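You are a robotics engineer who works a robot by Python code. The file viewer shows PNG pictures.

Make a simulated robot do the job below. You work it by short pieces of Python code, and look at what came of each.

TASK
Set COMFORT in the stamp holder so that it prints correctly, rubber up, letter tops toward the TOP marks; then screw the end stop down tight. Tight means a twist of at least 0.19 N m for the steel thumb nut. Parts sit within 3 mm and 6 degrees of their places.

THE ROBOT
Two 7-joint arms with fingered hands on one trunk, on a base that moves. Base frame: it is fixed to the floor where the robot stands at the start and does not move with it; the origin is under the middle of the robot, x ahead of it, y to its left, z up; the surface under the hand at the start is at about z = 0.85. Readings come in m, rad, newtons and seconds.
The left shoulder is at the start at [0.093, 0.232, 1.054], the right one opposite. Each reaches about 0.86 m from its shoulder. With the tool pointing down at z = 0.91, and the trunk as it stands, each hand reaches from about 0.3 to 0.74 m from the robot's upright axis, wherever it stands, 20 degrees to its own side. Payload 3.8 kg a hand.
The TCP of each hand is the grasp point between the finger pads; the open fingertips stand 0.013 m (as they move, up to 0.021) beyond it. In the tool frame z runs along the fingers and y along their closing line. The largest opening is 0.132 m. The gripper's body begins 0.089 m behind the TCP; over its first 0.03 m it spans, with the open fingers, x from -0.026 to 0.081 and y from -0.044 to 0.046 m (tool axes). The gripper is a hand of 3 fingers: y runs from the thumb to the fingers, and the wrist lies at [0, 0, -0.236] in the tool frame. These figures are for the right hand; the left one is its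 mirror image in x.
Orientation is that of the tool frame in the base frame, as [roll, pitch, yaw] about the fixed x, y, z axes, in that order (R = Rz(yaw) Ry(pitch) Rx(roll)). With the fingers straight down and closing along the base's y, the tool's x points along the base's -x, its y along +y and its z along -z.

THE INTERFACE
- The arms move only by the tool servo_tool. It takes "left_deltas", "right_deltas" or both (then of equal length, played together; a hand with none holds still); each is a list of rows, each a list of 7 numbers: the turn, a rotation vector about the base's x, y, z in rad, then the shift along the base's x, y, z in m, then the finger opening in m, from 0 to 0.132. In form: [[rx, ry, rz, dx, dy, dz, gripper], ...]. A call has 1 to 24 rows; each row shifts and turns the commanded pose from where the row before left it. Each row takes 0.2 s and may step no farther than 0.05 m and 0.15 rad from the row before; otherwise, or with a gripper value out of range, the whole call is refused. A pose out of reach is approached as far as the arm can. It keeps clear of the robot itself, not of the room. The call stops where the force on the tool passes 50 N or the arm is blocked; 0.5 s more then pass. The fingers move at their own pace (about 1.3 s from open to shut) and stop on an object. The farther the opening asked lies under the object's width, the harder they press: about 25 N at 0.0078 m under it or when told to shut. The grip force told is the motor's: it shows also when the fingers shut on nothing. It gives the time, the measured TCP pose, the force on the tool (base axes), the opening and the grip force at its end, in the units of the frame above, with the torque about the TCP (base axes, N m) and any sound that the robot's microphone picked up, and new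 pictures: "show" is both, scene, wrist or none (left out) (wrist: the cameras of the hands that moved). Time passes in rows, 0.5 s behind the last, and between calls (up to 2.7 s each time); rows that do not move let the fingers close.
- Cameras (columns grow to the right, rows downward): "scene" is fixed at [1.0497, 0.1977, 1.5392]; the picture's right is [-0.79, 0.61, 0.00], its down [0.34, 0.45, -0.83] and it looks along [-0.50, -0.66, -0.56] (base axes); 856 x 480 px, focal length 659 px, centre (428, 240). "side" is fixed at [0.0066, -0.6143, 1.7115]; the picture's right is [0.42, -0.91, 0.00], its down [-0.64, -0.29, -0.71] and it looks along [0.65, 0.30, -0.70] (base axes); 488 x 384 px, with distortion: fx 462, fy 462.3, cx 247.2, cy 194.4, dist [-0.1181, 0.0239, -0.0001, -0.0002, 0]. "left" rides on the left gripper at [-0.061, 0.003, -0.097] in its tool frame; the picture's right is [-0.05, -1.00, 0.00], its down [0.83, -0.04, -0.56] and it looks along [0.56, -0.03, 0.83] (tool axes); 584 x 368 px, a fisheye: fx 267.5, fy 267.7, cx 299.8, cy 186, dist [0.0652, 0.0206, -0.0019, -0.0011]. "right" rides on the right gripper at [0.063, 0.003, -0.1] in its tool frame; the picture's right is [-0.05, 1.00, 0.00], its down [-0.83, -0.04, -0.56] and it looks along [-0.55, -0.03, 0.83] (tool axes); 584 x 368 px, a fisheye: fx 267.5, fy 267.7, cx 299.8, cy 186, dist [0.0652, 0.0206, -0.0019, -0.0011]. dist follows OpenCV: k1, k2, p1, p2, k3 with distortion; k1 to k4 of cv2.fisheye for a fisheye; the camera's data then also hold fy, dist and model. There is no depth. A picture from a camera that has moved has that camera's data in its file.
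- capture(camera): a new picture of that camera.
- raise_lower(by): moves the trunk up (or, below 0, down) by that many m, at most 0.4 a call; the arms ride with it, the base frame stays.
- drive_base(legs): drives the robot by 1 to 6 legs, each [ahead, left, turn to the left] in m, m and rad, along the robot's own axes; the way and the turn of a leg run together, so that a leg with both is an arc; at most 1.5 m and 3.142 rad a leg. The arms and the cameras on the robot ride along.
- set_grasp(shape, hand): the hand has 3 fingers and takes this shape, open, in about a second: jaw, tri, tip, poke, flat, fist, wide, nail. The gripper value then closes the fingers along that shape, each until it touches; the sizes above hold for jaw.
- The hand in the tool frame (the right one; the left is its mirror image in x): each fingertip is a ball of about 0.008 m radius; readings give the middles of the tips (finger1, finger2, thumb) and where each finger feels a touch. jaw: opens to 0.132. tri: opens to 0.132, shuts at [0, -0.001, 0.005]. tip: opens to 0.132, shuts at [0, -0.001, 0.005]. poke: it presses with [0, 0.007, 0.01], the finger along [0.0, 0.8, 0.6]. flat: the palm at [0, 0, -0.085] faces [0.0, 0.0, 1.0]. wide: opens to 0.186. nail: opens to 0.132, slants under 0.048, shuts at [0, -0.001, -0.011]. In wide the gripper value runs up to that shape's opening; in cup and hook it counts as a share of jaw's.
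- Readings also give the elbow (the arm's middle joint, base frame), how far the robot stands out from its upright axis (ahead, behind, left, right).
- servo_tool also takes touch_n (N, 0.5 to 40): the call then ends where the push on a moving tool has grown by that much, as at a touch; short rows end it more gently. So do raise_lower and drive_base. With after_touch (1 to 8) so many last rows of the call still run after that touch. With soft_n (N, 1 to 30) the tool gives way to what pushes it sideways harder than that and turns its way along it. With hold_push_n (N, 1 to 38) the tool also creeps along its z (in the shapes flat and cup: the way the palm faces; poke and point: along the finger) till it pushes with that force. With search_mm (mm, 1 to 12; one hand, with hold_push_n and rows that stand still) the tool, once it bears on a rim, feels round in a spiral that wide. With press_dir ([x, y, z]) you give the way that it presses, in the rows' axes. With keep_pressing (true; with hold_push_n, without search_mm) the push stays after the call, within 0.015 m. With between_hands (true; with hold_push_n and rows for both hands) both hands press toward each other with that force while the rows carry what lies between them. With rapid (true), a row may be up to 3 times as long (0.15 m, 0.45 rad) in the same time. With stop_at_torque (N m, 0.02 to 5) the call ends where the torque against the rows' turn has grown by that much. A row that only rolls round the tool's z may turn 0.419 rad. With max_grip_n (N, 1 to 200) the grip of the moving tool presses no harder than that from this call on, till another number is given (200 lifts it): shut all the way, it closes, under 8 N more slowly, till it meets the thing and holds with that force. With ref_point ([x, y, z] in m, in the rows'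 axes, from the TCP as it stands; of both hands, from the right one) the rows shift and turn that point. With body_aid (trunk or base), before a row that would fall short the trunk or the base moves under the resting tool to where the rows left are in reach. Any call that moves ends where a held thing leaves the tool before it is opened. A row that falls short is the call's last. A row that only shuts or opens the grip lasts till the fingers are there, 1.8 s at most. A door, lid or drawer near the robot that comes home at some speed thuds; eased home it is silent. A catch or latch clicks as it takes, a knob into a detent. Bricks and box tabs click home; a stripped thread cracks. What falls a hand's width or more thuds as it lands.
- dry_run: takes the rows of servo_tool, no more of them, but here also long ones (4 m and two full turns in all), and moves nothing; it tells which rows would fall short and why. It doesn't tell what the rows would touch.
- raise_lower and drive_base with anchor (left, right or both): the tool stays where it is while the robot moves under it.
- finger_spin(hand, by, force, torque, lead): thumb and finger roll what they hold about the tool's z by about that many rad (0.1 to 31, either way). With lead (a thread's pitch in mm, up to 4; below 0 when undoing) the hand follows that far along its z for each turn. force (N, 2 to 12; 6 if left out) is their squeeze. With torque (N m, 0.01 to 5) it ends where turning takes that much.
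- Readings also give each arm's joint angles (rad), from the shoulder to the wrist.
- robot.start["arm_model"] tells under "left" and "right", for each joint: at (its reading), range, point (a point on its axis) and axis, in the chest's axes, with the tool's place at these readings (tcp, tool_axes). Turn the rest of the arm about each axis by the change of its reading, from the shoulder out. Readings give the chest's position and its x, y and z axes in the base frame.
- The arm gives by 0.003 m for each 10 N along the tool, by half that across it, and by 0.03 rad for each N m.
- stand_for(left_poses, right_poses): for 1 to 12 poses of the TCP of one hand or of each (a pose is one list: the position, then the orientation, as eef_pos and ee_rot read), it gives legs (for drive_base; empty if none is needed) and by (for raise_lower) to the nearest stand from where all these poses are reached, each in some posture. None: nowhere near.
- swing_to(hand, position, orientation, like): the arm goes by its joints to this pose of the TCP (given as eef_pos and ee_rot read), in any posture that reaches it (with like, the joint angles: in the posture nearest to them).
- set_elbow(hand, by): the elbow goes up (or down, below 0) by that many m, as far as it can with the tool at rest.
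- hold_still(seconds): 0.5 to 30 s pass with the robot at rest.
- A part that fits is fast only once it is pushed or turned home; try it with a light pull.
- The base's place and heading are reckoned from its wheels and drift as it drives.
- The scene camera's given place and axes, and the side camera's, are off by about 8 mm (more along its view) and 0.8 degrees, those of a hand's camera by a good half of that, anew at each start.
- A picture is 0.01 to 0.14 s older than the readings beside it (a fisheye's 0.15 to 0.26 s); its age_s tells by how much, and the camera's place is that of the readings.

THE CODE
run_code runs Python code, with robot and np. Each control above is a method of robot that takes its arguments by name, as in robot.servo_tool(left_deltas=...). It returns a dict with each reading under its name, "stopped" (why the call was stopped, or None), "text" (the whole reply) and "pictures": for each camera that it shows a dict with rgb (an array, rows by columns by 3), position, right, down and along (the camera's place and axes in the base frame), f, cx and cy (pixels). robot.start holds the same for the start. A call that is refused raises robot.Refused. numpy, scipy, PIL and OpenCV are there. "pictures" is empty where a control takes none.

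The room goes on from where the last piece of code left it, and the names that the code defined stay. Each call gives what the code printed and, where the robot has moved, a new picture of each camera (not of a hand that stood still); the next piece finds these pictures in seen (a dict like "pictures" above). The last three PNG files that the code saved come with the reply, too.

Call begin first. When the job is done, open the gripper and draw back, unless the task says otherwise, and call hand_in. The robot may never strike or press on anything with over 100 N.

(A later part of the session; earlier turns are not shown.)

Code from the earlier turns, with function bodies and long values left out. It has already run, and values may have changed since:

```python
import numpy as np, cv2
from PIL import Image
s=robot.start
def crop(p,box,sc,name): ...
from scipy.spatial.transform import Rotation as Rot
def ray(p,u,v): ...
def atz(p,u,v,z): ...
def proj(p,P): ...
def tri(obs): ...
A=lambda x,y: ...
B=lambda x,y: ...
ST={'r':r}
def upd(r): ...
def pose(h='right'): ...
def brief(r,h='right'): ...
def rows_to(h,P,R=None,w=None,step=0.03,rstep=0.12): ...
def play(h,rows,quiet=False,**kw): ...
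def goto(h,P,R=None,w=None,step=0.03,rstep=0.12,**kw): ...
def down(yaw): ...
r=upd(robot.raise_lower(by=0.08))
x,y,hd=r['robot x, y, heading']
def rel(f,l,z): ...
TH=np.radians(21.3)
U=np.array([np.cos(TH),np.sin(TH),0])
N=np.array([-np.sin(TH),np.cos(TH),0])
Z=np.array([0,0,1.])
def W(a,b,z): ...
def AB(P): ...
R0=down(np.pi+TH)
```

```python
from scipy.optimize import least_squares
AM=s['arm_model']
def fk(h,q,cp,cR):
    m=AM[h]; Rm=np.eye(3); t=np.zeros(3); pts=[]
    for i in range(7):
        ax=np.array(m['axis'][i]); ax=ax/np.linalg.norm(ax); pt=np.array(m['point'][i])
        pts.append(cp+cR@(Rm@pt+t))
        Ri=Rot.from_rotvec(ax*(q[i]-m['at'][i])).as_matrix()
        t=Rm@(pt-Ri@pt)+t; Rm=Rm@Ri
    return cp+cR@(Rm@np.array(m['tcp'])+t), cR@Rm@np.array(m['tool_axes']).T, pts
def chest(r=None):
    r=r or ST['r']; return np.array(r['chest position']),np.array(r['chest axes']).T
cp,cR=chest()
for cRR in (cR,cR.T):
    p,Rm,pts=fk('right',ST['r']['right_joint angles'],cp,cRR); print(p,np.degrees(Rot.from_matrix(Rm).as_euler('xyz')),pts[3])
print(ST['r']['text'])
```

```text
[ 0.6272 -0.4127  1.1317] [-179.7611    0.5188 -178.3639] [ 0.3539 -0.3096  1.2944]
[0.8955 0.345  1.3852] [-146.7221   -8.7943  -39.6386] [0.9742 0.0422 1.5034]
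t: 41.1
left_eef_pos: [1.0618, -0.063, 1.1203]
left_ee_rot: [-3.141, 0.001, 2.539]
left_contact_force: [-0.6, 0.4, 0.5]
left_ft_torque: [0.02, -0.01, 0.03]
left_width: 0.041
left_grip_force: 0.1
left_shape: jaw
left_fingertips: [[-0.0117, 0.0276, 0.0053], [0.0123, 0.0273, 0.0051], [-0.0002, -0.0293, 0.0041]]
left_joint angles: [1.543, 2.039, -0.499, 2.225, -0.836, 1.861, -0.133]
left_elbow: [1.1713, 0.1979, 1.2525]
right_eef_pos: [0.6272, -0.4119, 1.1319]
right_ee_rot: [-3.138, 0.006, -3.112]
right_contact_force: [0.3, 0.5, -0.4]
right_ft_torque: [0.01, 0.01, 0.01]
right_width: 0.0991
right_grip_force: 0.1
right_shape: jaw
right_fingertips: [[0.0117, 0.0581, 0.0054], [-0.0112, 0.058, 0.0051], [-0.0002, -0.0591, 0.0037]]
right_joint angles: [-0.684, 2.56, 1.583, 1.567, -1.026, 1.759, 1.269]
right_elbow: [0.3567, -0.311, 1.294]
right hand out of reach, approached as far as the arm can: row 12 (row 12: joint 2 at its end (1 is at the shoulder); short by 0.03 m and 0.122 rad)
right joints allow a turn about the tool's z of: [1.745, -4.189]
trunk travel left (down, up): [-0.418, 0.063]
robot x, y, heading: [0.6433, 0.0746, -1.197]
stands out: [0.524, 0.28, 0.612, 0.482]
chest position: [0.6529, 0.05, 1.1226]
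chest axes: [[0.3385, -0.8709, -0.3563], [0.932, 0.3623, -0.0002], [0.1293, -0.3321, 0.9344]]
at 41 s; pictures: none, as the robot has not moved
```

```python
rng=np.array(AM['right']['range'])
def ik(h,P,R,cp,cR,q0,wm=0.02):
    Rt=R.as_matrix(); mid=rng.mean(1); half=(rng[:,1]-rng[:,0])/2
    def f(q):
        p,Rm,_=fk(h,q,cp,cR)
        mg=np.minimum(q-rng[:,0],rng[:,1]-q)
        return np.r_[(p-P)*10,Rot.from_matrix(Rm@Rt.T).as_rotvec()*3,wm*np.maximum(0,0.6-mg)]
    o=least_squares(f,np.clip(q0,rng[:,0]+1e-3,rng[:,1]-1e-3),bounds=(rng[:,0],rng[:,1]),max_nfev=60)
    return o.x,np.linalg.norm(o.fun[:3])/10,np.minimum(o.x-rng[:,0],rng[:,1]-o.x).min()
def chest_at(a,b,hd,up):
    pit=np.radians(29.9-8.7*up/0.082); fw=0.047-0.02*up/0.082
    cR=Rot.from_euler('ZY',[hd,pit]).as_matrix()
    return W(a,b,1.039+up)+fw*np.array([np.cos(hd),np.sin(hd),0]),cR
print(AB([0.6433,0.0746,0]))
T=[(0.655,-0.835,0.91),(0.655,-0.835,1.0),(0.478,-0.835,0.91),(0.65,-0.594,0.93),(0.65,-0.594,1.02),(0.49,-0.594,0.95)]
for (a,b,hd,up) in [(0.627,-0.164,-68.6,0.0),(0.68,-0.23,-68.6,0.0),(0.68,-0.23,-68.6,0.08),(0.75,-0.22,-68.6,0.05)]:
    cp,cR=chest_at(a,b,np.radians(hd),up); print(a,b,hd,up)
    for t in T:
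        q,e,mg=ik('right',W(*t),R0,cp,cR,np.array([2.0,0.8,-1.0,1.2,-1.1,1.7,0.]))
        print('  ',t,np.round(q,2),round(e,4),round(mg,2))
```

```text
[ 0.6265 -0.1642  0.    ]
0.627 -0.164 -68.6 0.0
   (0.655, -0.835, 0.91) [ 2.34  0.17 -1.63  0.19 -1.2   1.66  0.52] 0.011 0.16
   (0.655, -0.835, 1.0) [ 2.48  0.22 -1.72  0.19 -1.07  1.75  0.51] 0.0234 0.16
   (0.478, -0.835, 0.91) [ 2.42  0.72 -1.97  0.83 -0.94  1.48  0.49] 0.0 0.53
   (0.65, -0.594, 0.93) [ 2.44  0.76 -1.47  1.78 -1.17  1.49  1.52] 0.0 0.52
   (0.65, -0.594, 1.02) [ 2.58  0.76 -1.41  1.63 -1.04  1.64  1.45] 0.0 0.36
   (0.49, -0.594, 0.95) [ 2.45  1.25 -1.51  2.04 -1.13  1.54  1.3 ] 0.0 0.47
0.68 -0.23 -68.6 0.0
   (0.655, -0.835, 0.91) [ 2.43  0.64 -1.75  1.1  -1.08  1.47  0.89] 0.0 0.54
   (0.655, -0.835, 1.0) [ 2.57  0.6  -1.78  0.92 -0.97  1.63  0.79] 0.0 0.38
   (0.478, -0.835, 0.91) [ 2.41  1.07 -1.8   1.35 -1.14  1.46  0.7 ] 0.0 0.55
   (0.65, -0.594, 0.93) [ 2.43  0.93 -1.4   2.12 -1.16  1.48  1.69] 0.0 0.4
   (0.65, -0.594, 1.02) [ 2.55  0.95 -1.3   1.96 -0.98  1.64  1.62] 0.0 0.36
   (0.49, -0.594, 0.95) [ 2.43  1.49 -1.43  2.31 -1.08  1.57  1.34] 0.0 0.2
0.68 -0.23 -68.6 0.08
   (0.655, -0.835, 0.91) [ 2.1   0.54 -1.65  1.01 -1.23  1.41  0.87] 0.0 0.6
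   (0.655, -0.835, 1.0) [ 2.35  0.53 -1.91  0.93 -0.9   1.44  0.75] 0.0 0.57
   (0.478, -0.835, 0.91) [ 1.99  0.97 -1.61  1.28 -1.31  1.41  0.7 ] 0.0 0.6
   (0.65, -0.594, 0.93) [ 2.08  0.84 -1.43  2.12 -1.38  1.41  1.7 ] 0.0 0.4
   (0.65, -0.594, 1.02) [ 2.37  0.91 -1.5   2.04 -1.1   1.41  1.58] 0.0 0.47
   (0.49, -0.594, 0.95) [ 2.06  1.41 -1.47  2.34 -1.32  1.41  1.35] 0.0 0.18
0.75 -0.22 -68.6 0.05
   (0.655, -0.835, 0.91) [ 2.21  0.75 -1.72  1.15 -1.17  1.41  0.8 ] 0.0 0.6
   (0.655, -0.835, 1.0) [ 2.43  0.72 -1.91  1.04 -0.93  1.48  0.69] 0.0 0.53
   (0.478, -0.835, 0.91) [ 2.15  1.11 -1.75  1.25 -1.21  1.41  0.54] 0.0 0.6
   (0.65, -0.594, 0.93) [ 2.2   1.12 -1.47  2.23 -1.29  1.41  1.56] 0.0 0.29
   (0.65, -0.594, 1.02) [ 2.43  1.16 -1.47  2.12 -1.05  1.51  1.46] 0.0 0.39
   (0.49, -0.594, 0.95) [ 2.38  1.66 -1.74  2.31 -1.23  1.44  1.08] 0.0 0.21
at 41 s; pictures: none, as the robot has not moved
```

```python
try:
    r=upd(robot.swing_to(hand='right',position=list(W(0.42,-0.60,1.13)),orientation=[np.pi,0,TH-np.pi],like=[2.4,1.2,-1.5,1.7,-1.0,1.7,1.0]))
    print(r['text'])
except robot.Refused as e: print('refused',e)
```

```text
t: 47.5
left_eef_pos: [1.0618, -0.0629, 1.1208]
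left_ee_rot: [-3.141, 0.001, 2.539]
left_contact_force: [-0.1, 0.1, 0.5]
left_ft_torque: [-0.03, 0.03, -0.03]
left_width: 0.041
left_grip_force: 0.1
left_shape: jaw
left_fingertips: [[-0.0117, 0.0276, 0.0053], [0.0123, 0.0273, 0.0051], [-0.0002, -0.0293, 0.0041]]
left_joint angles: [1.546, 2.04, -0.487, 2.22, -0.831, 1.868, -0.131]
left_elbow: [1.1697, 0.1953, 1.2525]
right_eef_pos: [0.6096, -0.4066, 1.1312]
right_ee_rot: [3.141, -0.001, -2.774]
right_contact_force: [-0.6, 0.6, -0.2]
right_ft_torque: [-0.01, 0.0, 0.02]
right_width: 0.0991
right_grip_force: 0.1
right_shape: jaw
right_fingertips: [[0.0117, 0.0581, 0.0054], [-0.0112, 0.058, 0.0051], [-0.0002, -0.0591, 0.0037]]
right_joint angles: [2.372, 1.33, -1.421, 1.806, -1.035, 1.784, 1.044]
right_elbow: [0.3305, -0.335, 1.2903]
trunk travel left (down, up): [-0.418, 0.063]
robot x, y, heading: [0.6433, 0.0746, -1.197]
stands out: [0.512, 0.28, 0.612, 0.51]
chest position: [0.6539, 0.0487, 1.1214]
chest axes: [[0.3378, -0.8691, -0.3613], [0.932, 0.3623, -0.0001], [0.131, -0.3367, 0.9325]]
at 48 s; pictures: scene, right, side
```

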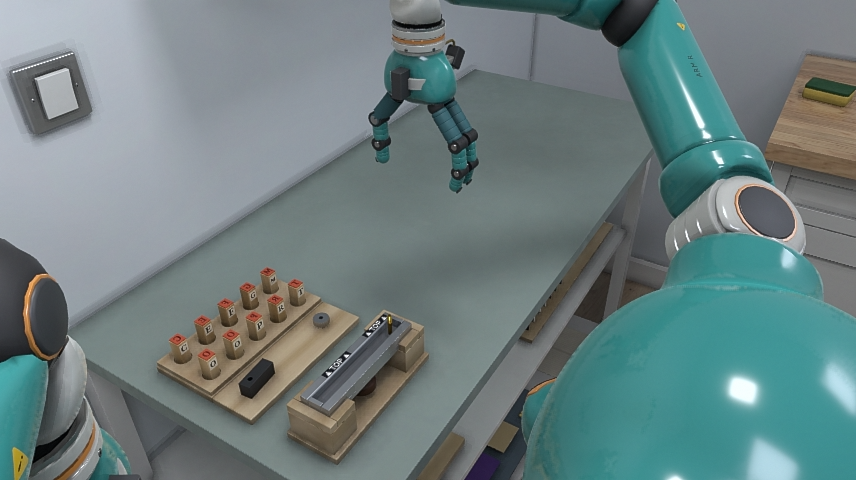

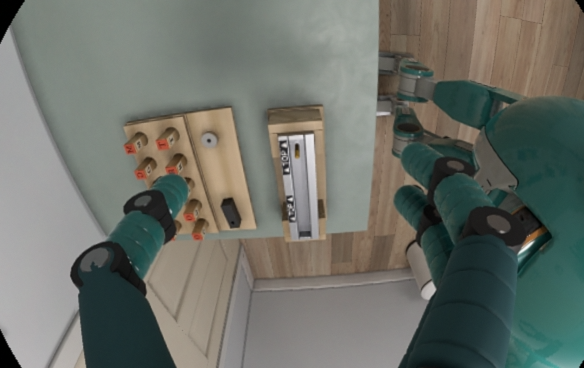

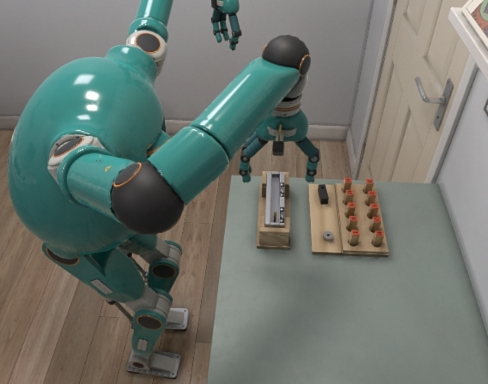

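```python
p=seen['right']
print('edge',AB(atz(p,378,60,0.865)),AB(atz(p,368,230,0.865)))
print('toe',AB(atz(p,380,60,0.02)),'knee',AB(atz(p,398,80,0.45)))
r=upd(robot.drive_base(legs=[[0.06,0.04,0]],touch_n=10))
print(r['stopped'],r['robot x, y, heading'],AB(r['robot x, y, heading'][:2]+[0]))
for t in [(0.655,-0.835,0.91),(0.655,-0.835,1.0),(0.478,-0.835,0.91),(0.65,-0.594,0.93),(0.49,-0.594,0.95)]:
    print(t,robot.dry_run(right_deltas=rows_to('right',W(*t),R0,0.04,step=0.05))['text'].split('\n')[0])
```

```text
edge [ 0.4054 -0.4933  0.865 ] [ 0.7082 -0.4854  0.865 ]
toe [ 0.5163 -0.2472  0.02  ] knee [ 0.5181 -0.3124  0.45  ]
None [0.706, 0.0353, -1.2] [ 0.6706 -0.2236  0.    ]
(0.655, -0.835, 0.91) every row is in reach
(0.655, -0.835, 1.0) every row is in reach
(0.478, -0.835, 0.91) every row is in reach
(0.65, -0.594, 0.93) every row is in reach
(0.49, -0.594, 0.95) every row is in reach
at 50 s; pictures: scene, right, left, side
```

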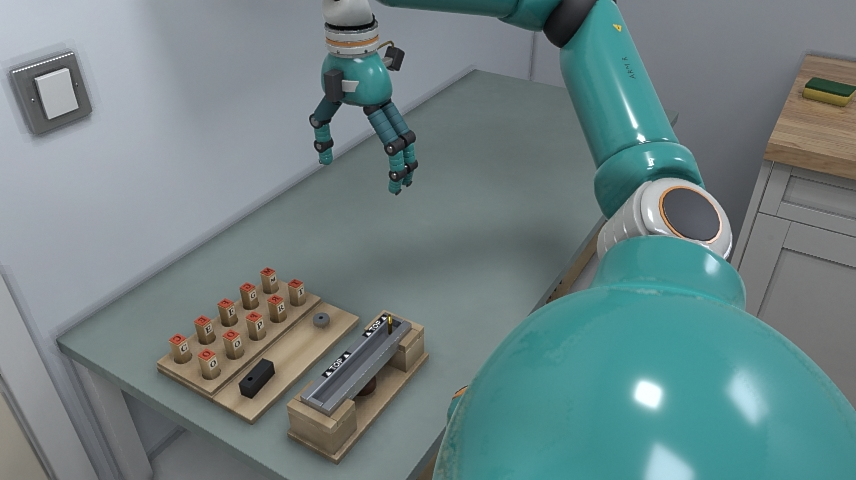

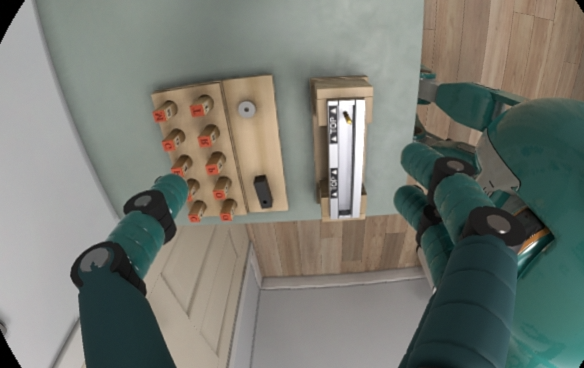

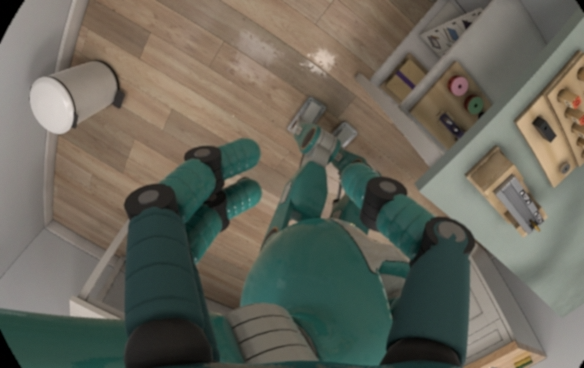

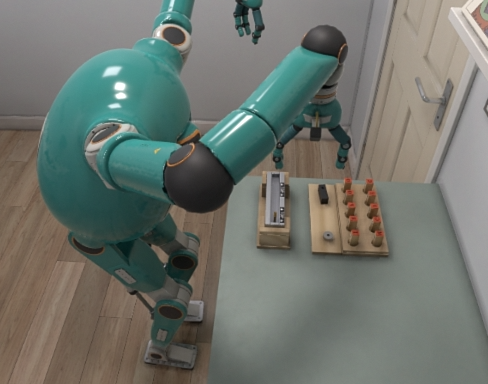

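```python
V=[]
def snap(h='right',name=None):
    r=upd(robot.hold_still(seconds=0.5))
    c=robot.capture(camera=h)
    p=dict(c['pictures'][h]); 
    rr=c if h+'_eef_pos' in c else r
    p['tcp']=np.array(rr[h+'_eef_pos']); p['R']=Rot.from_euler('xyz',rr[h+'_ee_rot']); p['h']=h
    V.append(p)
    if name: Image.fromarray(p['rgb']).resize((1168,736),Image.LANCZOS).save(name)
    return p
goto('right',W(0.52,-0.81,1.0),R0,0.132); snap(name='v0.png')
goto('right',W(0.60,-0.81,0.97),R0,0.132); snap(name='v1.png')
goto('right',W(0.66,-0.81,0.97),R0,0.132); p=snap(name='v2.png')
print({k:v for k,v in p.items() if k!='rgb'})
```

```text
t 51.6 pos [ 0.7788 -0.5668  0.9993] rot [ 179.9    0.  -158.8] F [-0.1, 0.9, -0.3] T [0.0, -0.03, -0.05] w 0.1321 g 0.1 stop None
    right joints allow a turn about the tool's z of: [2.269, -3.84]
t 53.1 pos [ 0.8531 -0.5364  0.9707] rot [ 179.8    0.1 -158.6] F [0.4, -0.8, 0.2] T [0.02, -0.01, 0.0] w 0.1321 g 0.2 stop None
    right joints allow a turn about the tool's z of: [2.094, -3.84]
t 54.7 pos [ 0.9107 -0.5137  0.9708] rot [-179.5   -0.1 -158.4] F [0.6, 0.2, 0.6] T [0.01, 0.01, -0.01] w 0.1321 g 0.2 stop None
    right joints allow a turn about the tool's z of: [2.094, -3.84]
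{'position': array([ 0.8509, -0.5333,  1.0717]), 'right': array([-0.3196,  0.9475, -0.0083]), 'down': array([0.7875, 0.2704, 0.5538]), 'along': array([ 0.527 ,  0.1704, -0.8326]), 'f': 267.5, 'cx': 299.8, 'cy': 186.0, 'fy': 267.7, 'dist': array([ 0.0652,  0.0206, -0.0019, -0.0011]), 'model': 'fisheye', 'age_s': 0.205, 'tcp': array([ 0.9109, -0.5138,  0.9707]), 'R': Rotation.from_matrix(array([[-0.9303, -0.3668,  0.0004],
                            [-0.3668,  0.9302, -0.0091],
                            [ 0.003 , -0.0086, -1.    ]])), 'h': 'right'}
at 55 s; pictures: scene, right, side, v0.png, v1.png, v2.png
```

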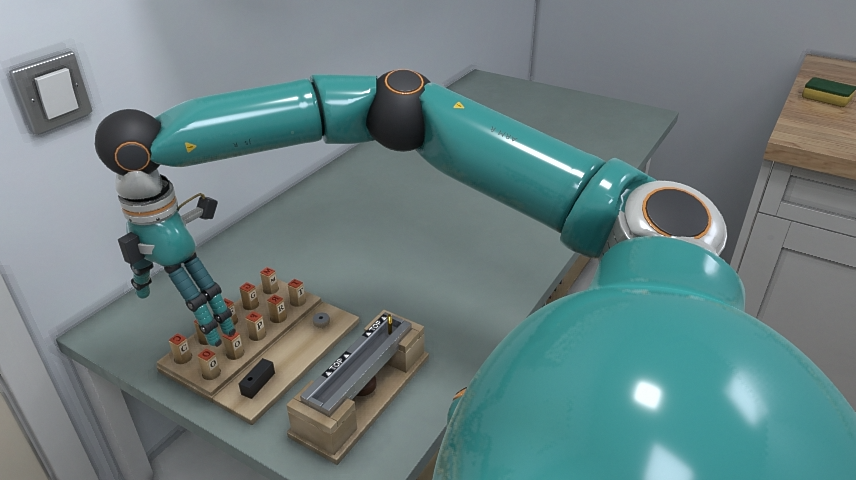

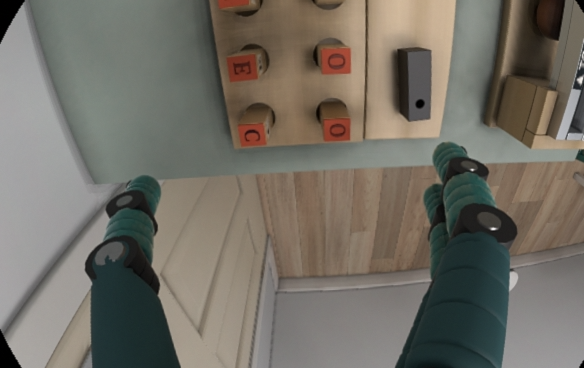

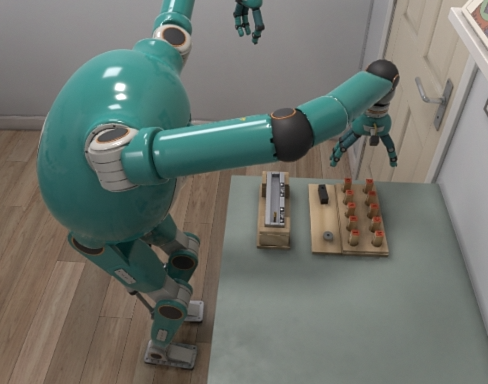

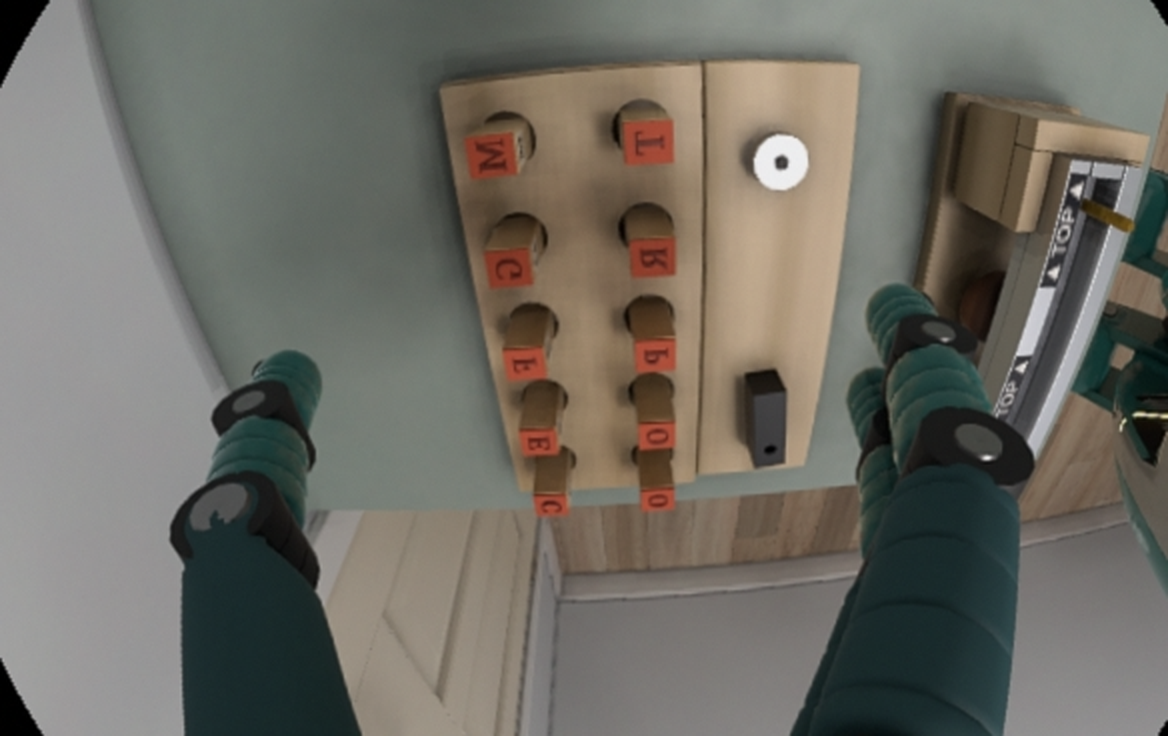

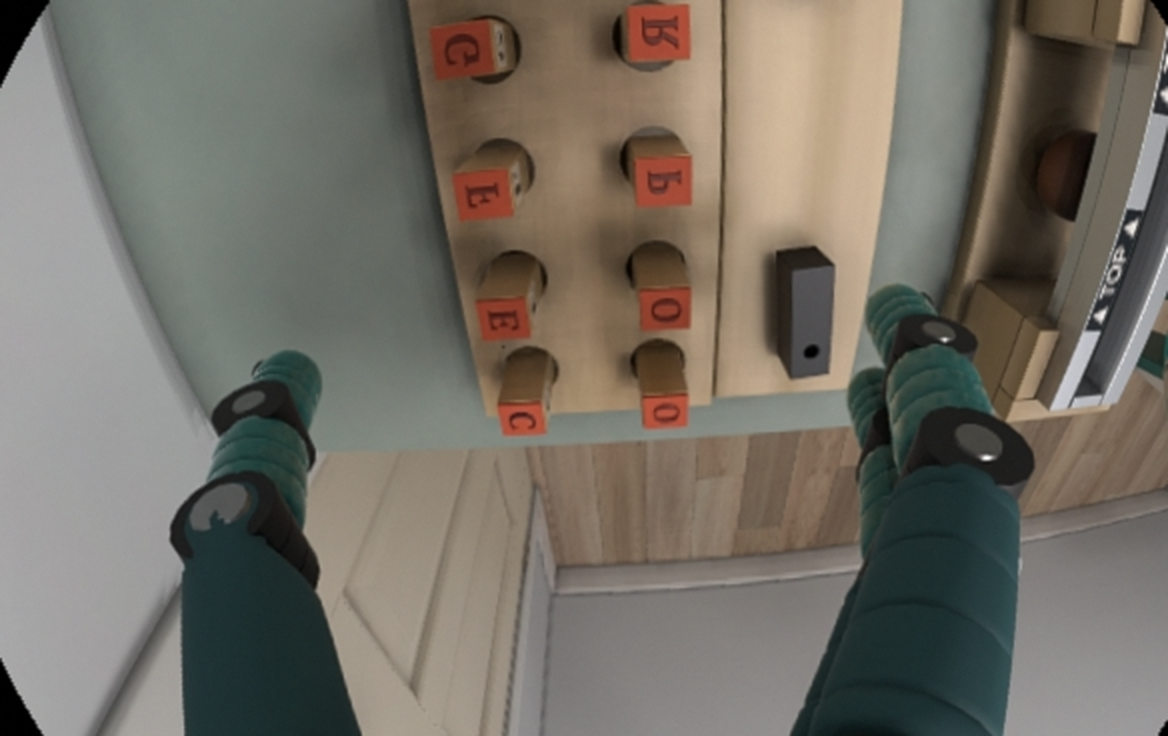

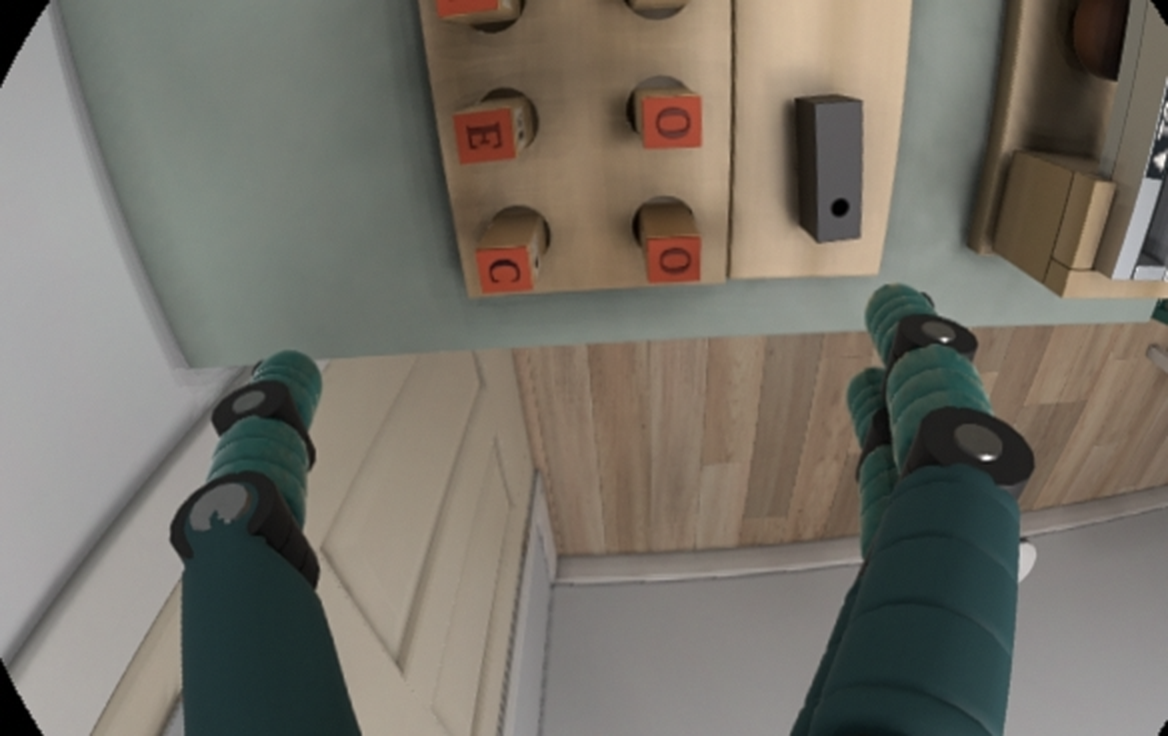

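```python
def Ry_(d): return down(np.pi+TH+np.radians(d))
goto('right',W(0.56,-0.80,0.99),Ry_(0),0.132,quiet=True); snap()
goto('right',W(0.56,-0.79,0.99),Ry_(-60),0.132,quiet=True); snap(name='v4.png')
goto('right',W(0.56,-0.79,0.99),Ry_(30),0.132,quiet=True); 
goto('right',W(0.56,-0.81,0.99),Ry_(90),0.132); snap(name='v5.png')
goto('right',W(0.60,-0.80,0.98),Ry_(178),0.132); snap(name='v6.png')
print(ST['r']['right_joint angles'])
```

```text
t 64.9 pos [ 0.818  -0.5513  0.989 ] rot [-179.9   -0.1  -68.7] F [0.4, -0.1, 0.7] T [-0.01, 0.03, -0.03] w 0.1321 g 0.0 stop None
    right joints allow a turn about the tool's z of: [4.014, -2.269]
t 68.4 pos [ 0.8483 -0.529   0.9791] rot [-179.9   -0.1   19.8] F [0.2, 0.0, -0.3] T [0.0, -0.01, 0.01] w 0.1321 g 0.1 stop None
    right joints allow a turn about the tool's z of: [5.236, -0.873]
[2.009, 0.731, -1.311, 1.251, -1.421, 1.648, -2.145]
at 69 s; pictures: scene, right, side, v4.png, v5.png, v6.png
```

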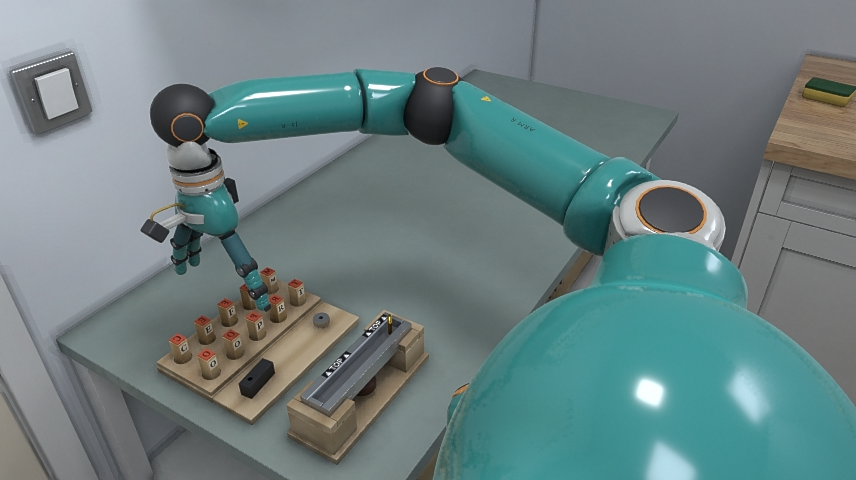

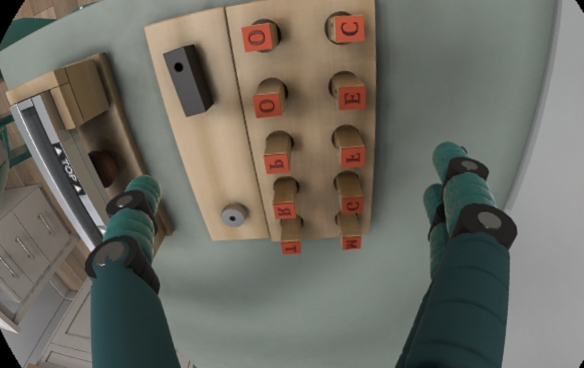

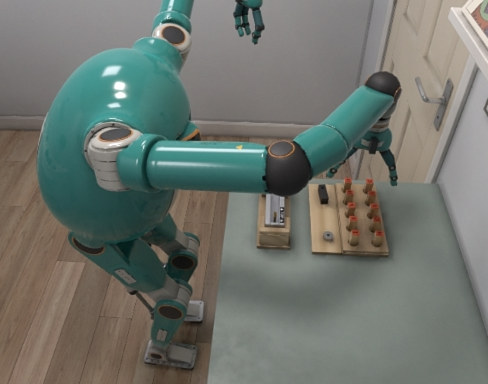

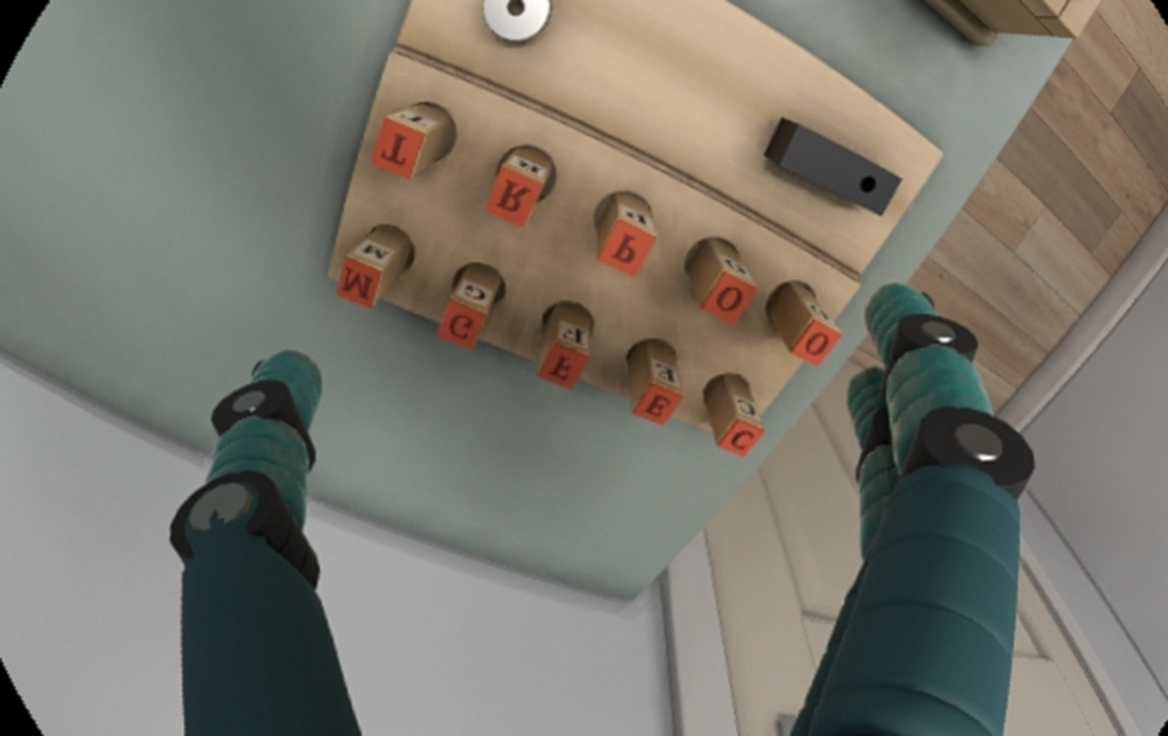

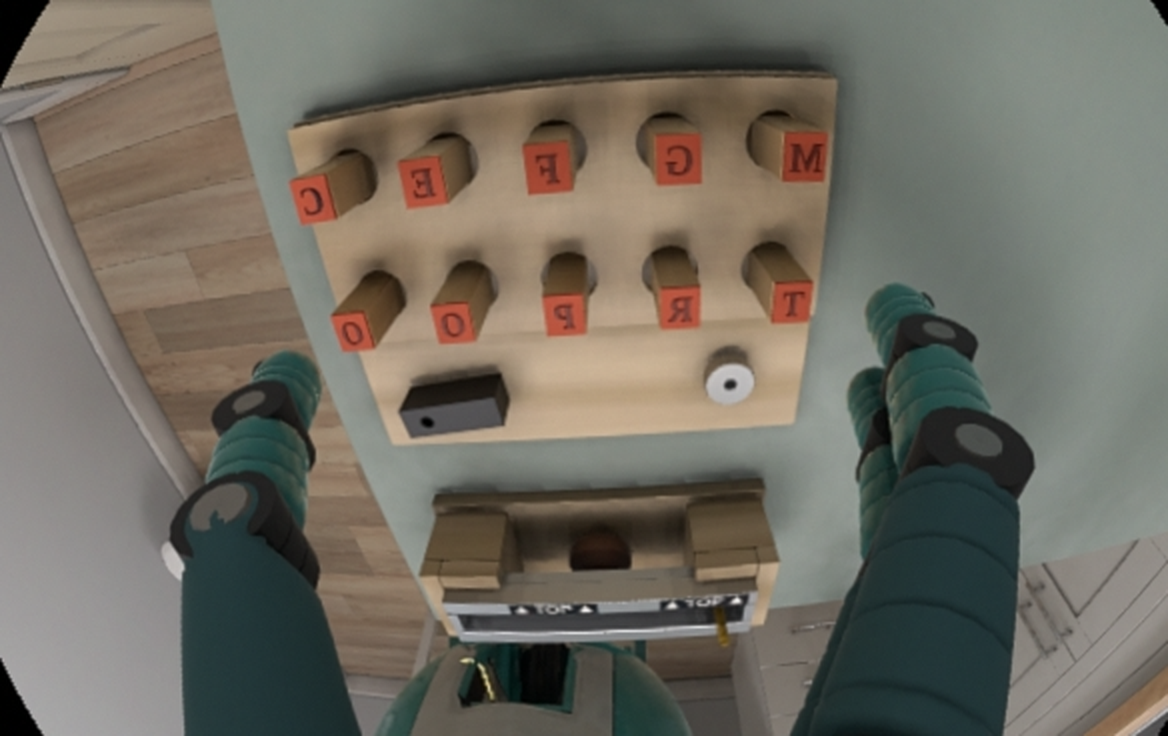

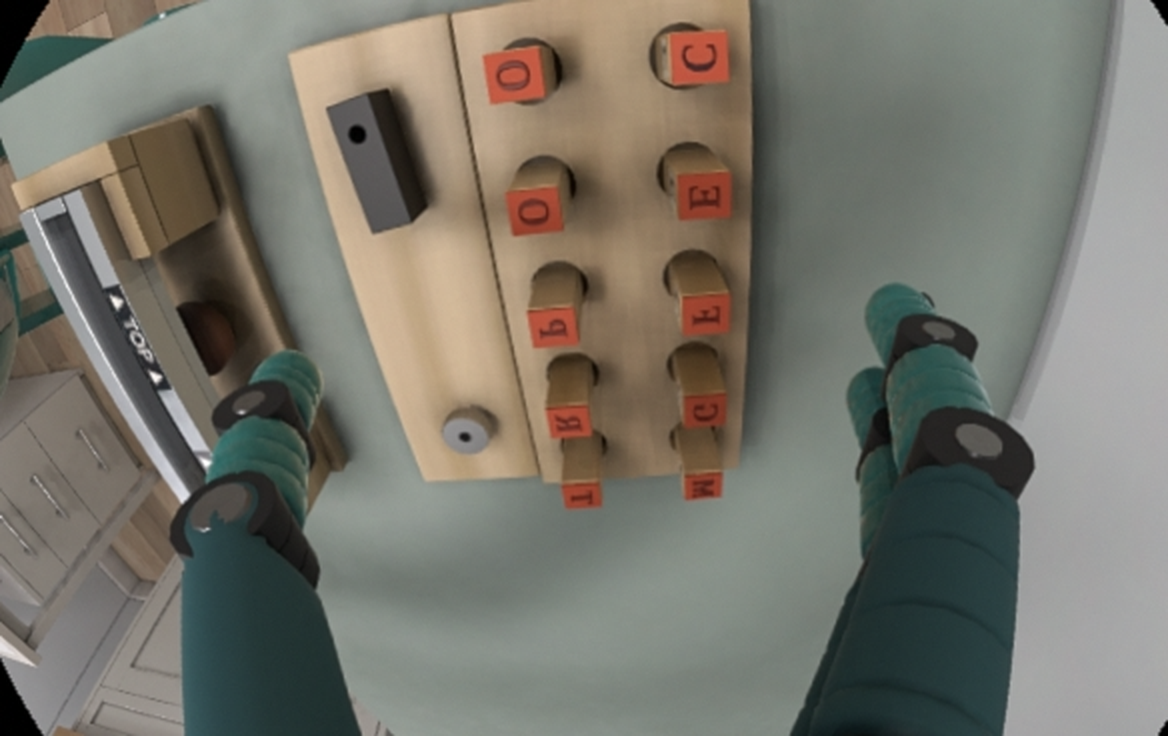

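```python
from scipy import ndimage as ndi
CAL={'right':np.zeros(6),'left':np.zeros(6)}
def cal(p,c=None):
    if 'R' not in p: return p
    c=CAL[p['h']] if c is None else c
    Rm=p['R'].as_matrix(); dR=Rm@Rot.from_rotvec(c[3:]).as_matrix()@Rm.T
    q=dict(p); q['position']=p['position']+Rm@c[:3]
    for k in('right','down','along'): q[k]=dR@p[k]
    return q
def ortho(p,a0,a1,b0,b1,z,res=0.0002):
    # picture as seen by the robot facing the table: right = -a, up = -b
    aa=np.arange(a1,a0,-res); bb=np.arange(b0,b1,res)
    Aa,Bb=np.meshgrid(aa,bb)
    P=Aa[...,None]*U+Bb[...,None]*N+z*Z
    uv=proj(p,P.reshape(-1,3)).reshape(Aa.shape+(2,)).astype(np.float32)
    return cv2.remap(p['rgb'],uv[...,0],uv[...,1],cv2.INTER_CUBIC),aa,bb
def redmask(im):
    f=im.astype(float); return (f[...,0]-f[...,1])/(f.sum(-1)+1)>0.17
BL={'C':(0.655,-0.835),'E':(0.611,-0.835),'F':(0.566,-0.835),'G':(0.522,-0.835),'M':(0.478,-0.835),'O1':(0.655,-0.779),'O2':(0.611,-0.779),'P':(0.566,-0.779),'R':(0.522,-0.779),'T':(0.478,-0.779)}
ims=[]
for p in V:
    im,aa,bb=ortho(p,0.44,0.70,-0.89,-0.69,0.905,0.0006); ims.append(im)
ims.append(ims[0]*0); ims.append(ims[0]*0)
Image.fromarray(np.vstack([np.hstack(ims[i:i+3]) for i in (0,3,6)])).save('a.png')
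print(AB(tri([(V[0],781/2,162/2),(V[5],730/2,384/2),(V[6],465/2,437/2)])[0]))
print(AB(tri([(V[0],648/2,142/2),(V[5],791/2,303/2),(V[6],582/2,495/2)])[0]))
```

```text
[ 0.5043 -0.7319  0.8903]
[ 0.4909 -0.787   0.9184]
at 69 s; pictures: a.png
```

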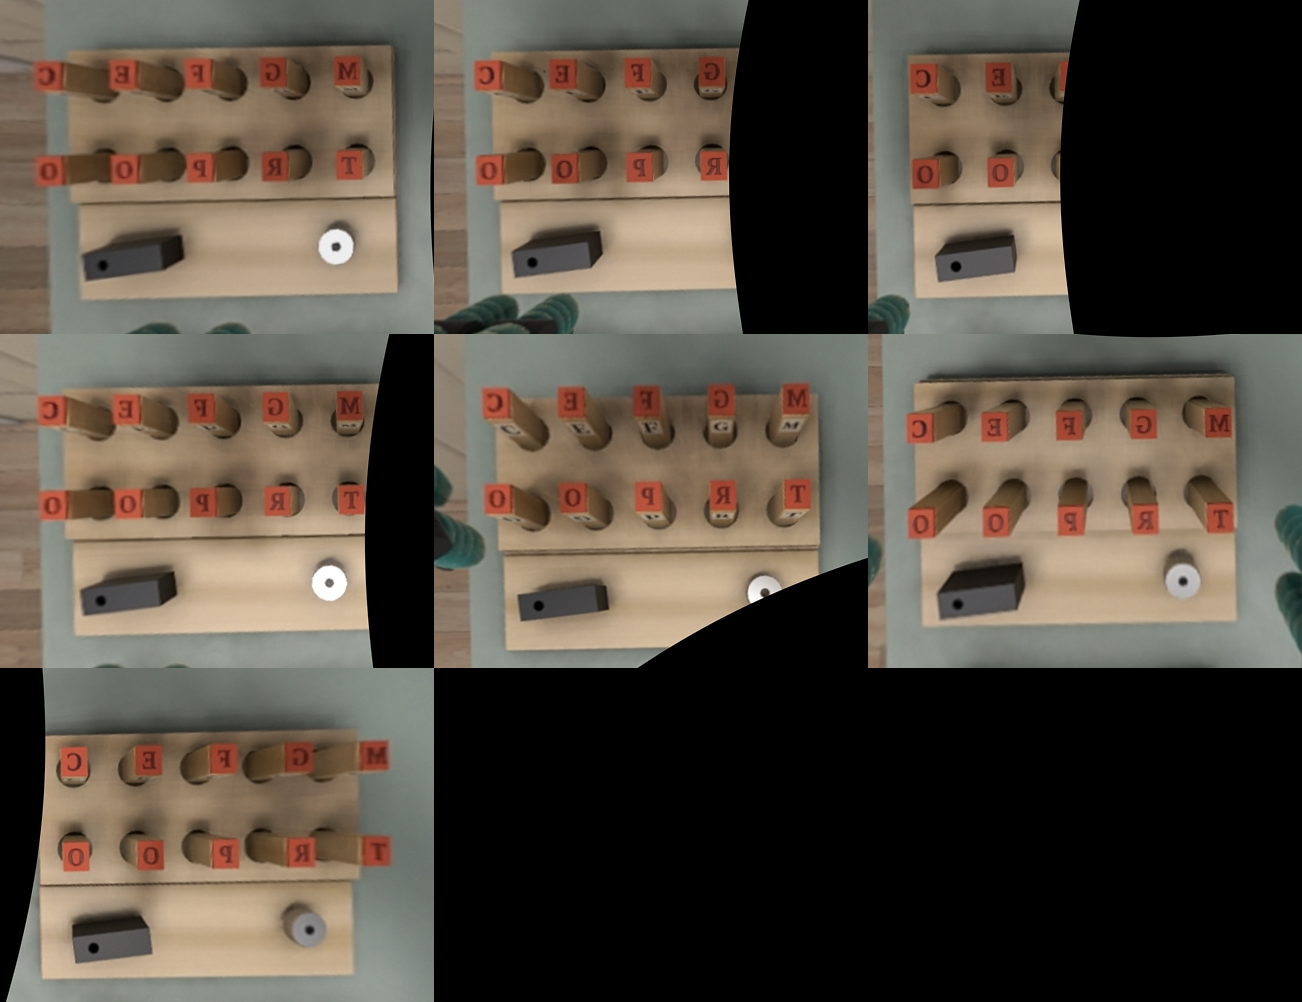

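```python
def redness(im):
    f=im.astype(float); return (f[...,0]-f[...,1])/(f.sum(-1)+30)
def find_top(p,a,b,z,win=0.017,thr=0.185,res=0.0002):
    im,aa,bb=ortho(p,a-win,a+win,b-win,b+win,z,res)
    m=redness(im)>thr
    m=ndi.binary_closing(m,iterations=3); m=ndi.binary_fill_holes(m); m=ndi.binary_opening(m,iterations=8)
    lab,n=ndi.label(m)
    if n==0: return None
    k=1+np.argmax(ndi.sum(m,lab,range(1,n+1))); m=lab==k
    if m[0].any() or m[-1].any() or m[:,0].any() or m[:,-1].any(): return None
    if (im.sum(-1)==0)[ndi.binary_dilation(m,iterations=4)].any(): return None
    pts=np.argwhere(m)[:,::-1].astype(np.float32)
    hull=cv2.convexHull(pts); M=cv2.moments(hull)
    cx,cy=M['m10']/M['m00'],M['m01']/M['m00']
    (rx,ry),(w,h),ang=cv2.minAreaRect(pts)
    if ang>45: ang-=90; w,h=h,w
    if ang<-45: ang+=90; w,h=h,w
    return dict(a=aa[0]-cx*res,b=bb[0]+cy*res,w=w*res,h=h*res,ang=-ang,im=im,m=m)
B3={k:np.array([v[0]+0.012,v[1]-0.009,0.918]) for k,v in BL.items()}
def bundle(obs,names,init,sig_px=0.4):
    vs=sorted(set(o[0] for o in obs))
    def f(x):
        c=x[:6]; P=x[6:6+3*len(names)].reshape(-1,3); E=x[6+3*len(names):].reshape(-1,6)
        out=[c[:3]/0.005,c[3:]/0.01,(E[:,:3]/0.0003).ravel(),(E[:,3:]/0.001).ravel()]
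        for j,vi in enumerate(vs):
            q=cal(V[vi],c+E[j]); oo=[o for o in obs if o[0]==vi]
            X=np.array([W(*P[names.index(o[1])]) for o in oo])
            out.append(((proj(q,X)-np.array([o[2] for o in oo]))/sig_px).ravel())
        return np.concatenate(out)
    x0=np.r_[CAL['right'],np.array([init[n] for n in names]).ravel(),np.zeros(6*len(vs))]
    o=least_squares(f,x0,x_scale=0.001,loss='soft_l1')
    cov=np.linalg.inv(o.jac.T@o.jac); sd_=np.sqrt(np.diag(cov))
    print('cal',o.x[:6],'sd',sd_[:6],'rms px',np.sqrt(np.mean(o.fun[6+6*len(vs):]**2))*sig_px)
    print('view errs',np.round(o.x[6+3*len(names):].reshape(-1,6)*1000,2))
    return o.x[:6],dict(zip(names,o.x[6:6+3*len(names)].reshape(-1,3)))
for it in range(2):
    obs=[]; info={}
    for vi,p in enumerate(V):
        q=cal(p)
        for k,v in B3.items():
            t=find_top(q,*v,win=0.02)
            if t is None or not(0.012<t['w']<0.021 and 0.012<t['h']<0.021): continue
            obs.append((vi,k,proj(q,W(t['a'],t['b'],v[2]))[0])); info.setdefault(k,[]).append((t['w']*1000,t['h']*1000,t['ang']))
    print(len(obs))
    CAL['right'],B3=bundle(obs,list(B3),B3)
for k,v in B3.items(): print(k,v,np.median(info[k],0),len(info[k]))
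```

```text
61
cal [ 0.0031  0.0047  0.0005  0.0037  0.0048 -0.0109] sd [0.0006 0.0007 0.005  0.0031 0.0026 0.0042] rms px 0.17600526627806634
view errs [[ 0.05 -0.07  0.01  0.16  0.15  0.22]
 [-0.37  0.9  -0.54 -0.61 -1.01 -0.25]
 [ 0.19 -0.24  0.1   0.35  0.38  0.13]
 [-0.05 -0.23 -0.46  0.49 -0.35  0.38]
 [ 0.01 -0.07  0.46  0.1   0.33 -0.02]
 [-0.21  0.49 -0.03 -0.57 -0.35 -0.23]
 [ 0.42 -0.02  0.26  0.03  0.75 -0.3 ]]
62
cal [ 0.003   0.0045  0.0005  0.0028  0.0055 -0.011 ] sd [0.0006 0.0006 0.005  0.003  0.0025 0.0043] rms px 0.16879645727476855
view errs [[ 0.04 -0.1  -0.02  0.2   0.08  0.26]
 [-0.38  0.9  -0.54 -0.61 -0.97 -0.19]
 [ 0.2  -0.24  0.14  0.34  0.43  0.15]
 [-0.05 -0.25 -0.46  0.51 -0.35  0.39]
 [ 0.04 -0.05  0.3   0.07  0.34 -0.25]
 [-0.24  0.47  0.01 -0.58 -0.35 -0.29]
 [ 0.38 -0.    0.23 -0.    0.77 -0.13]]
C [ 0.6607 -0.8375  0.9093] [15.8245 16.9407  0.9094] 7
E [ 0.6174 -0.8386  0.9096] [15.7724 17.143   1.5074] 7
F [ 0.5739 -0.84    0.9094] [15.6    17.0985  0.9875] 6
G [ 0.5306 -0.8412  0.9096] [15.4208 17.1019  1.4933] 6
M [ 0.4873 -0.8426  0.9095] [15.1526 16.9678  1.4688] 5
O1 [ 0.6588 -0.7824  0.9094] [15.7696 16.8504  1.9091] 7
O2 [ 0.6156 -0.7837  0.91  ] [15.638  17.0699  1.1691] 7
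P [ 0.5722 -0.7851  0.9094] [15.5109 16.974   1.4321] 6
R [ 0.5289 -0.7863  0.9095] [15.1995 17.2588  1.4005] 6
T [ 0.4856 -0.7877  0.9096] [15.0438 17.2001  1.5911] 5
at 69 s; pictures: none, as the robot has not moved
```

```python
goto('right',W(0.58,-0.79,1.0),Ry_(90),0.132,quiet=True)
goto('right',W(0.56,-0.79,1.0),Rot.from_rotvec(N*0.45)*Ry_(0),0.132); snap()
goto('right',W(0.56,-0.79,1.01),Rot.from_rotvec(-U*0.4)*Ry_(0),0.132); snap()
goto('right',W(0.54,-0.60,1.0),R0,0.132); snap(name='v9.png')
goto('right',W(0.60,-0.60,0.975),R0,0.132); snap(name='v10.png')
goto('right',W(0.68,-0.60,0.965),R0,0.132); snap(name='v11.png')
print(len(V))
```

```text
t 75.1 pos [ 0.8078 -0.531   1.0001] rot [ 179.6  -26.2 -158.5] F [0.3, -0.3, 0.6] T [-0.02, 0.01, -0.01] w 0.1321 g 0.0 stop None
    right joints allow a turn about the tool's z of: [2.094, -3.84]
t 77.2 pos [ 0.8079 -0.5325  1.0105] rot [-157.1    0.1 -158.5] F [-0.5, 0.5, -0.8] T [0.01, -0.03, 0.03] w 0.1321 g 0.1 stop None
    right joints allow a turn about the tool's z of: [1.745, -4.189]
t 79.5 pos [ 0.722  -0.3615  0.9968] rot [-179.9    0.  -158.8] F [0.0, -0.1, 0.0] T [0.0, 0.0, -0.01] w 0.1321 g 0.0 stop None
    right joints allow a turn about the tool's z of: [1.571, -4.538]
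t 81.0 pos [ 0.7762 -0.3413  0.9754] rot [-179.9   -0.2 -158.8] F [0.9, 0.8, -0.1] T [-0.02, 0.0, 0.02] w 0.1321 g 0.1 stop None
    right joints allow a turn about the tool's z of: [1.92, -4.538]
t 82.5 pos [ 0.8537 -0.3108  0.966 ] rot [ 179.7    0.1 -159.2] F [0.6, -1.3, -0.1] T [0.01, 0.0, -0.03] w 0.1321 g 0.0 stop None
    right joints allow a turn about the tool's z of: [1.92, -4.712]
12
at 83 s; pictures: scene, right, side, v9.png, v10.png, v11.png
```

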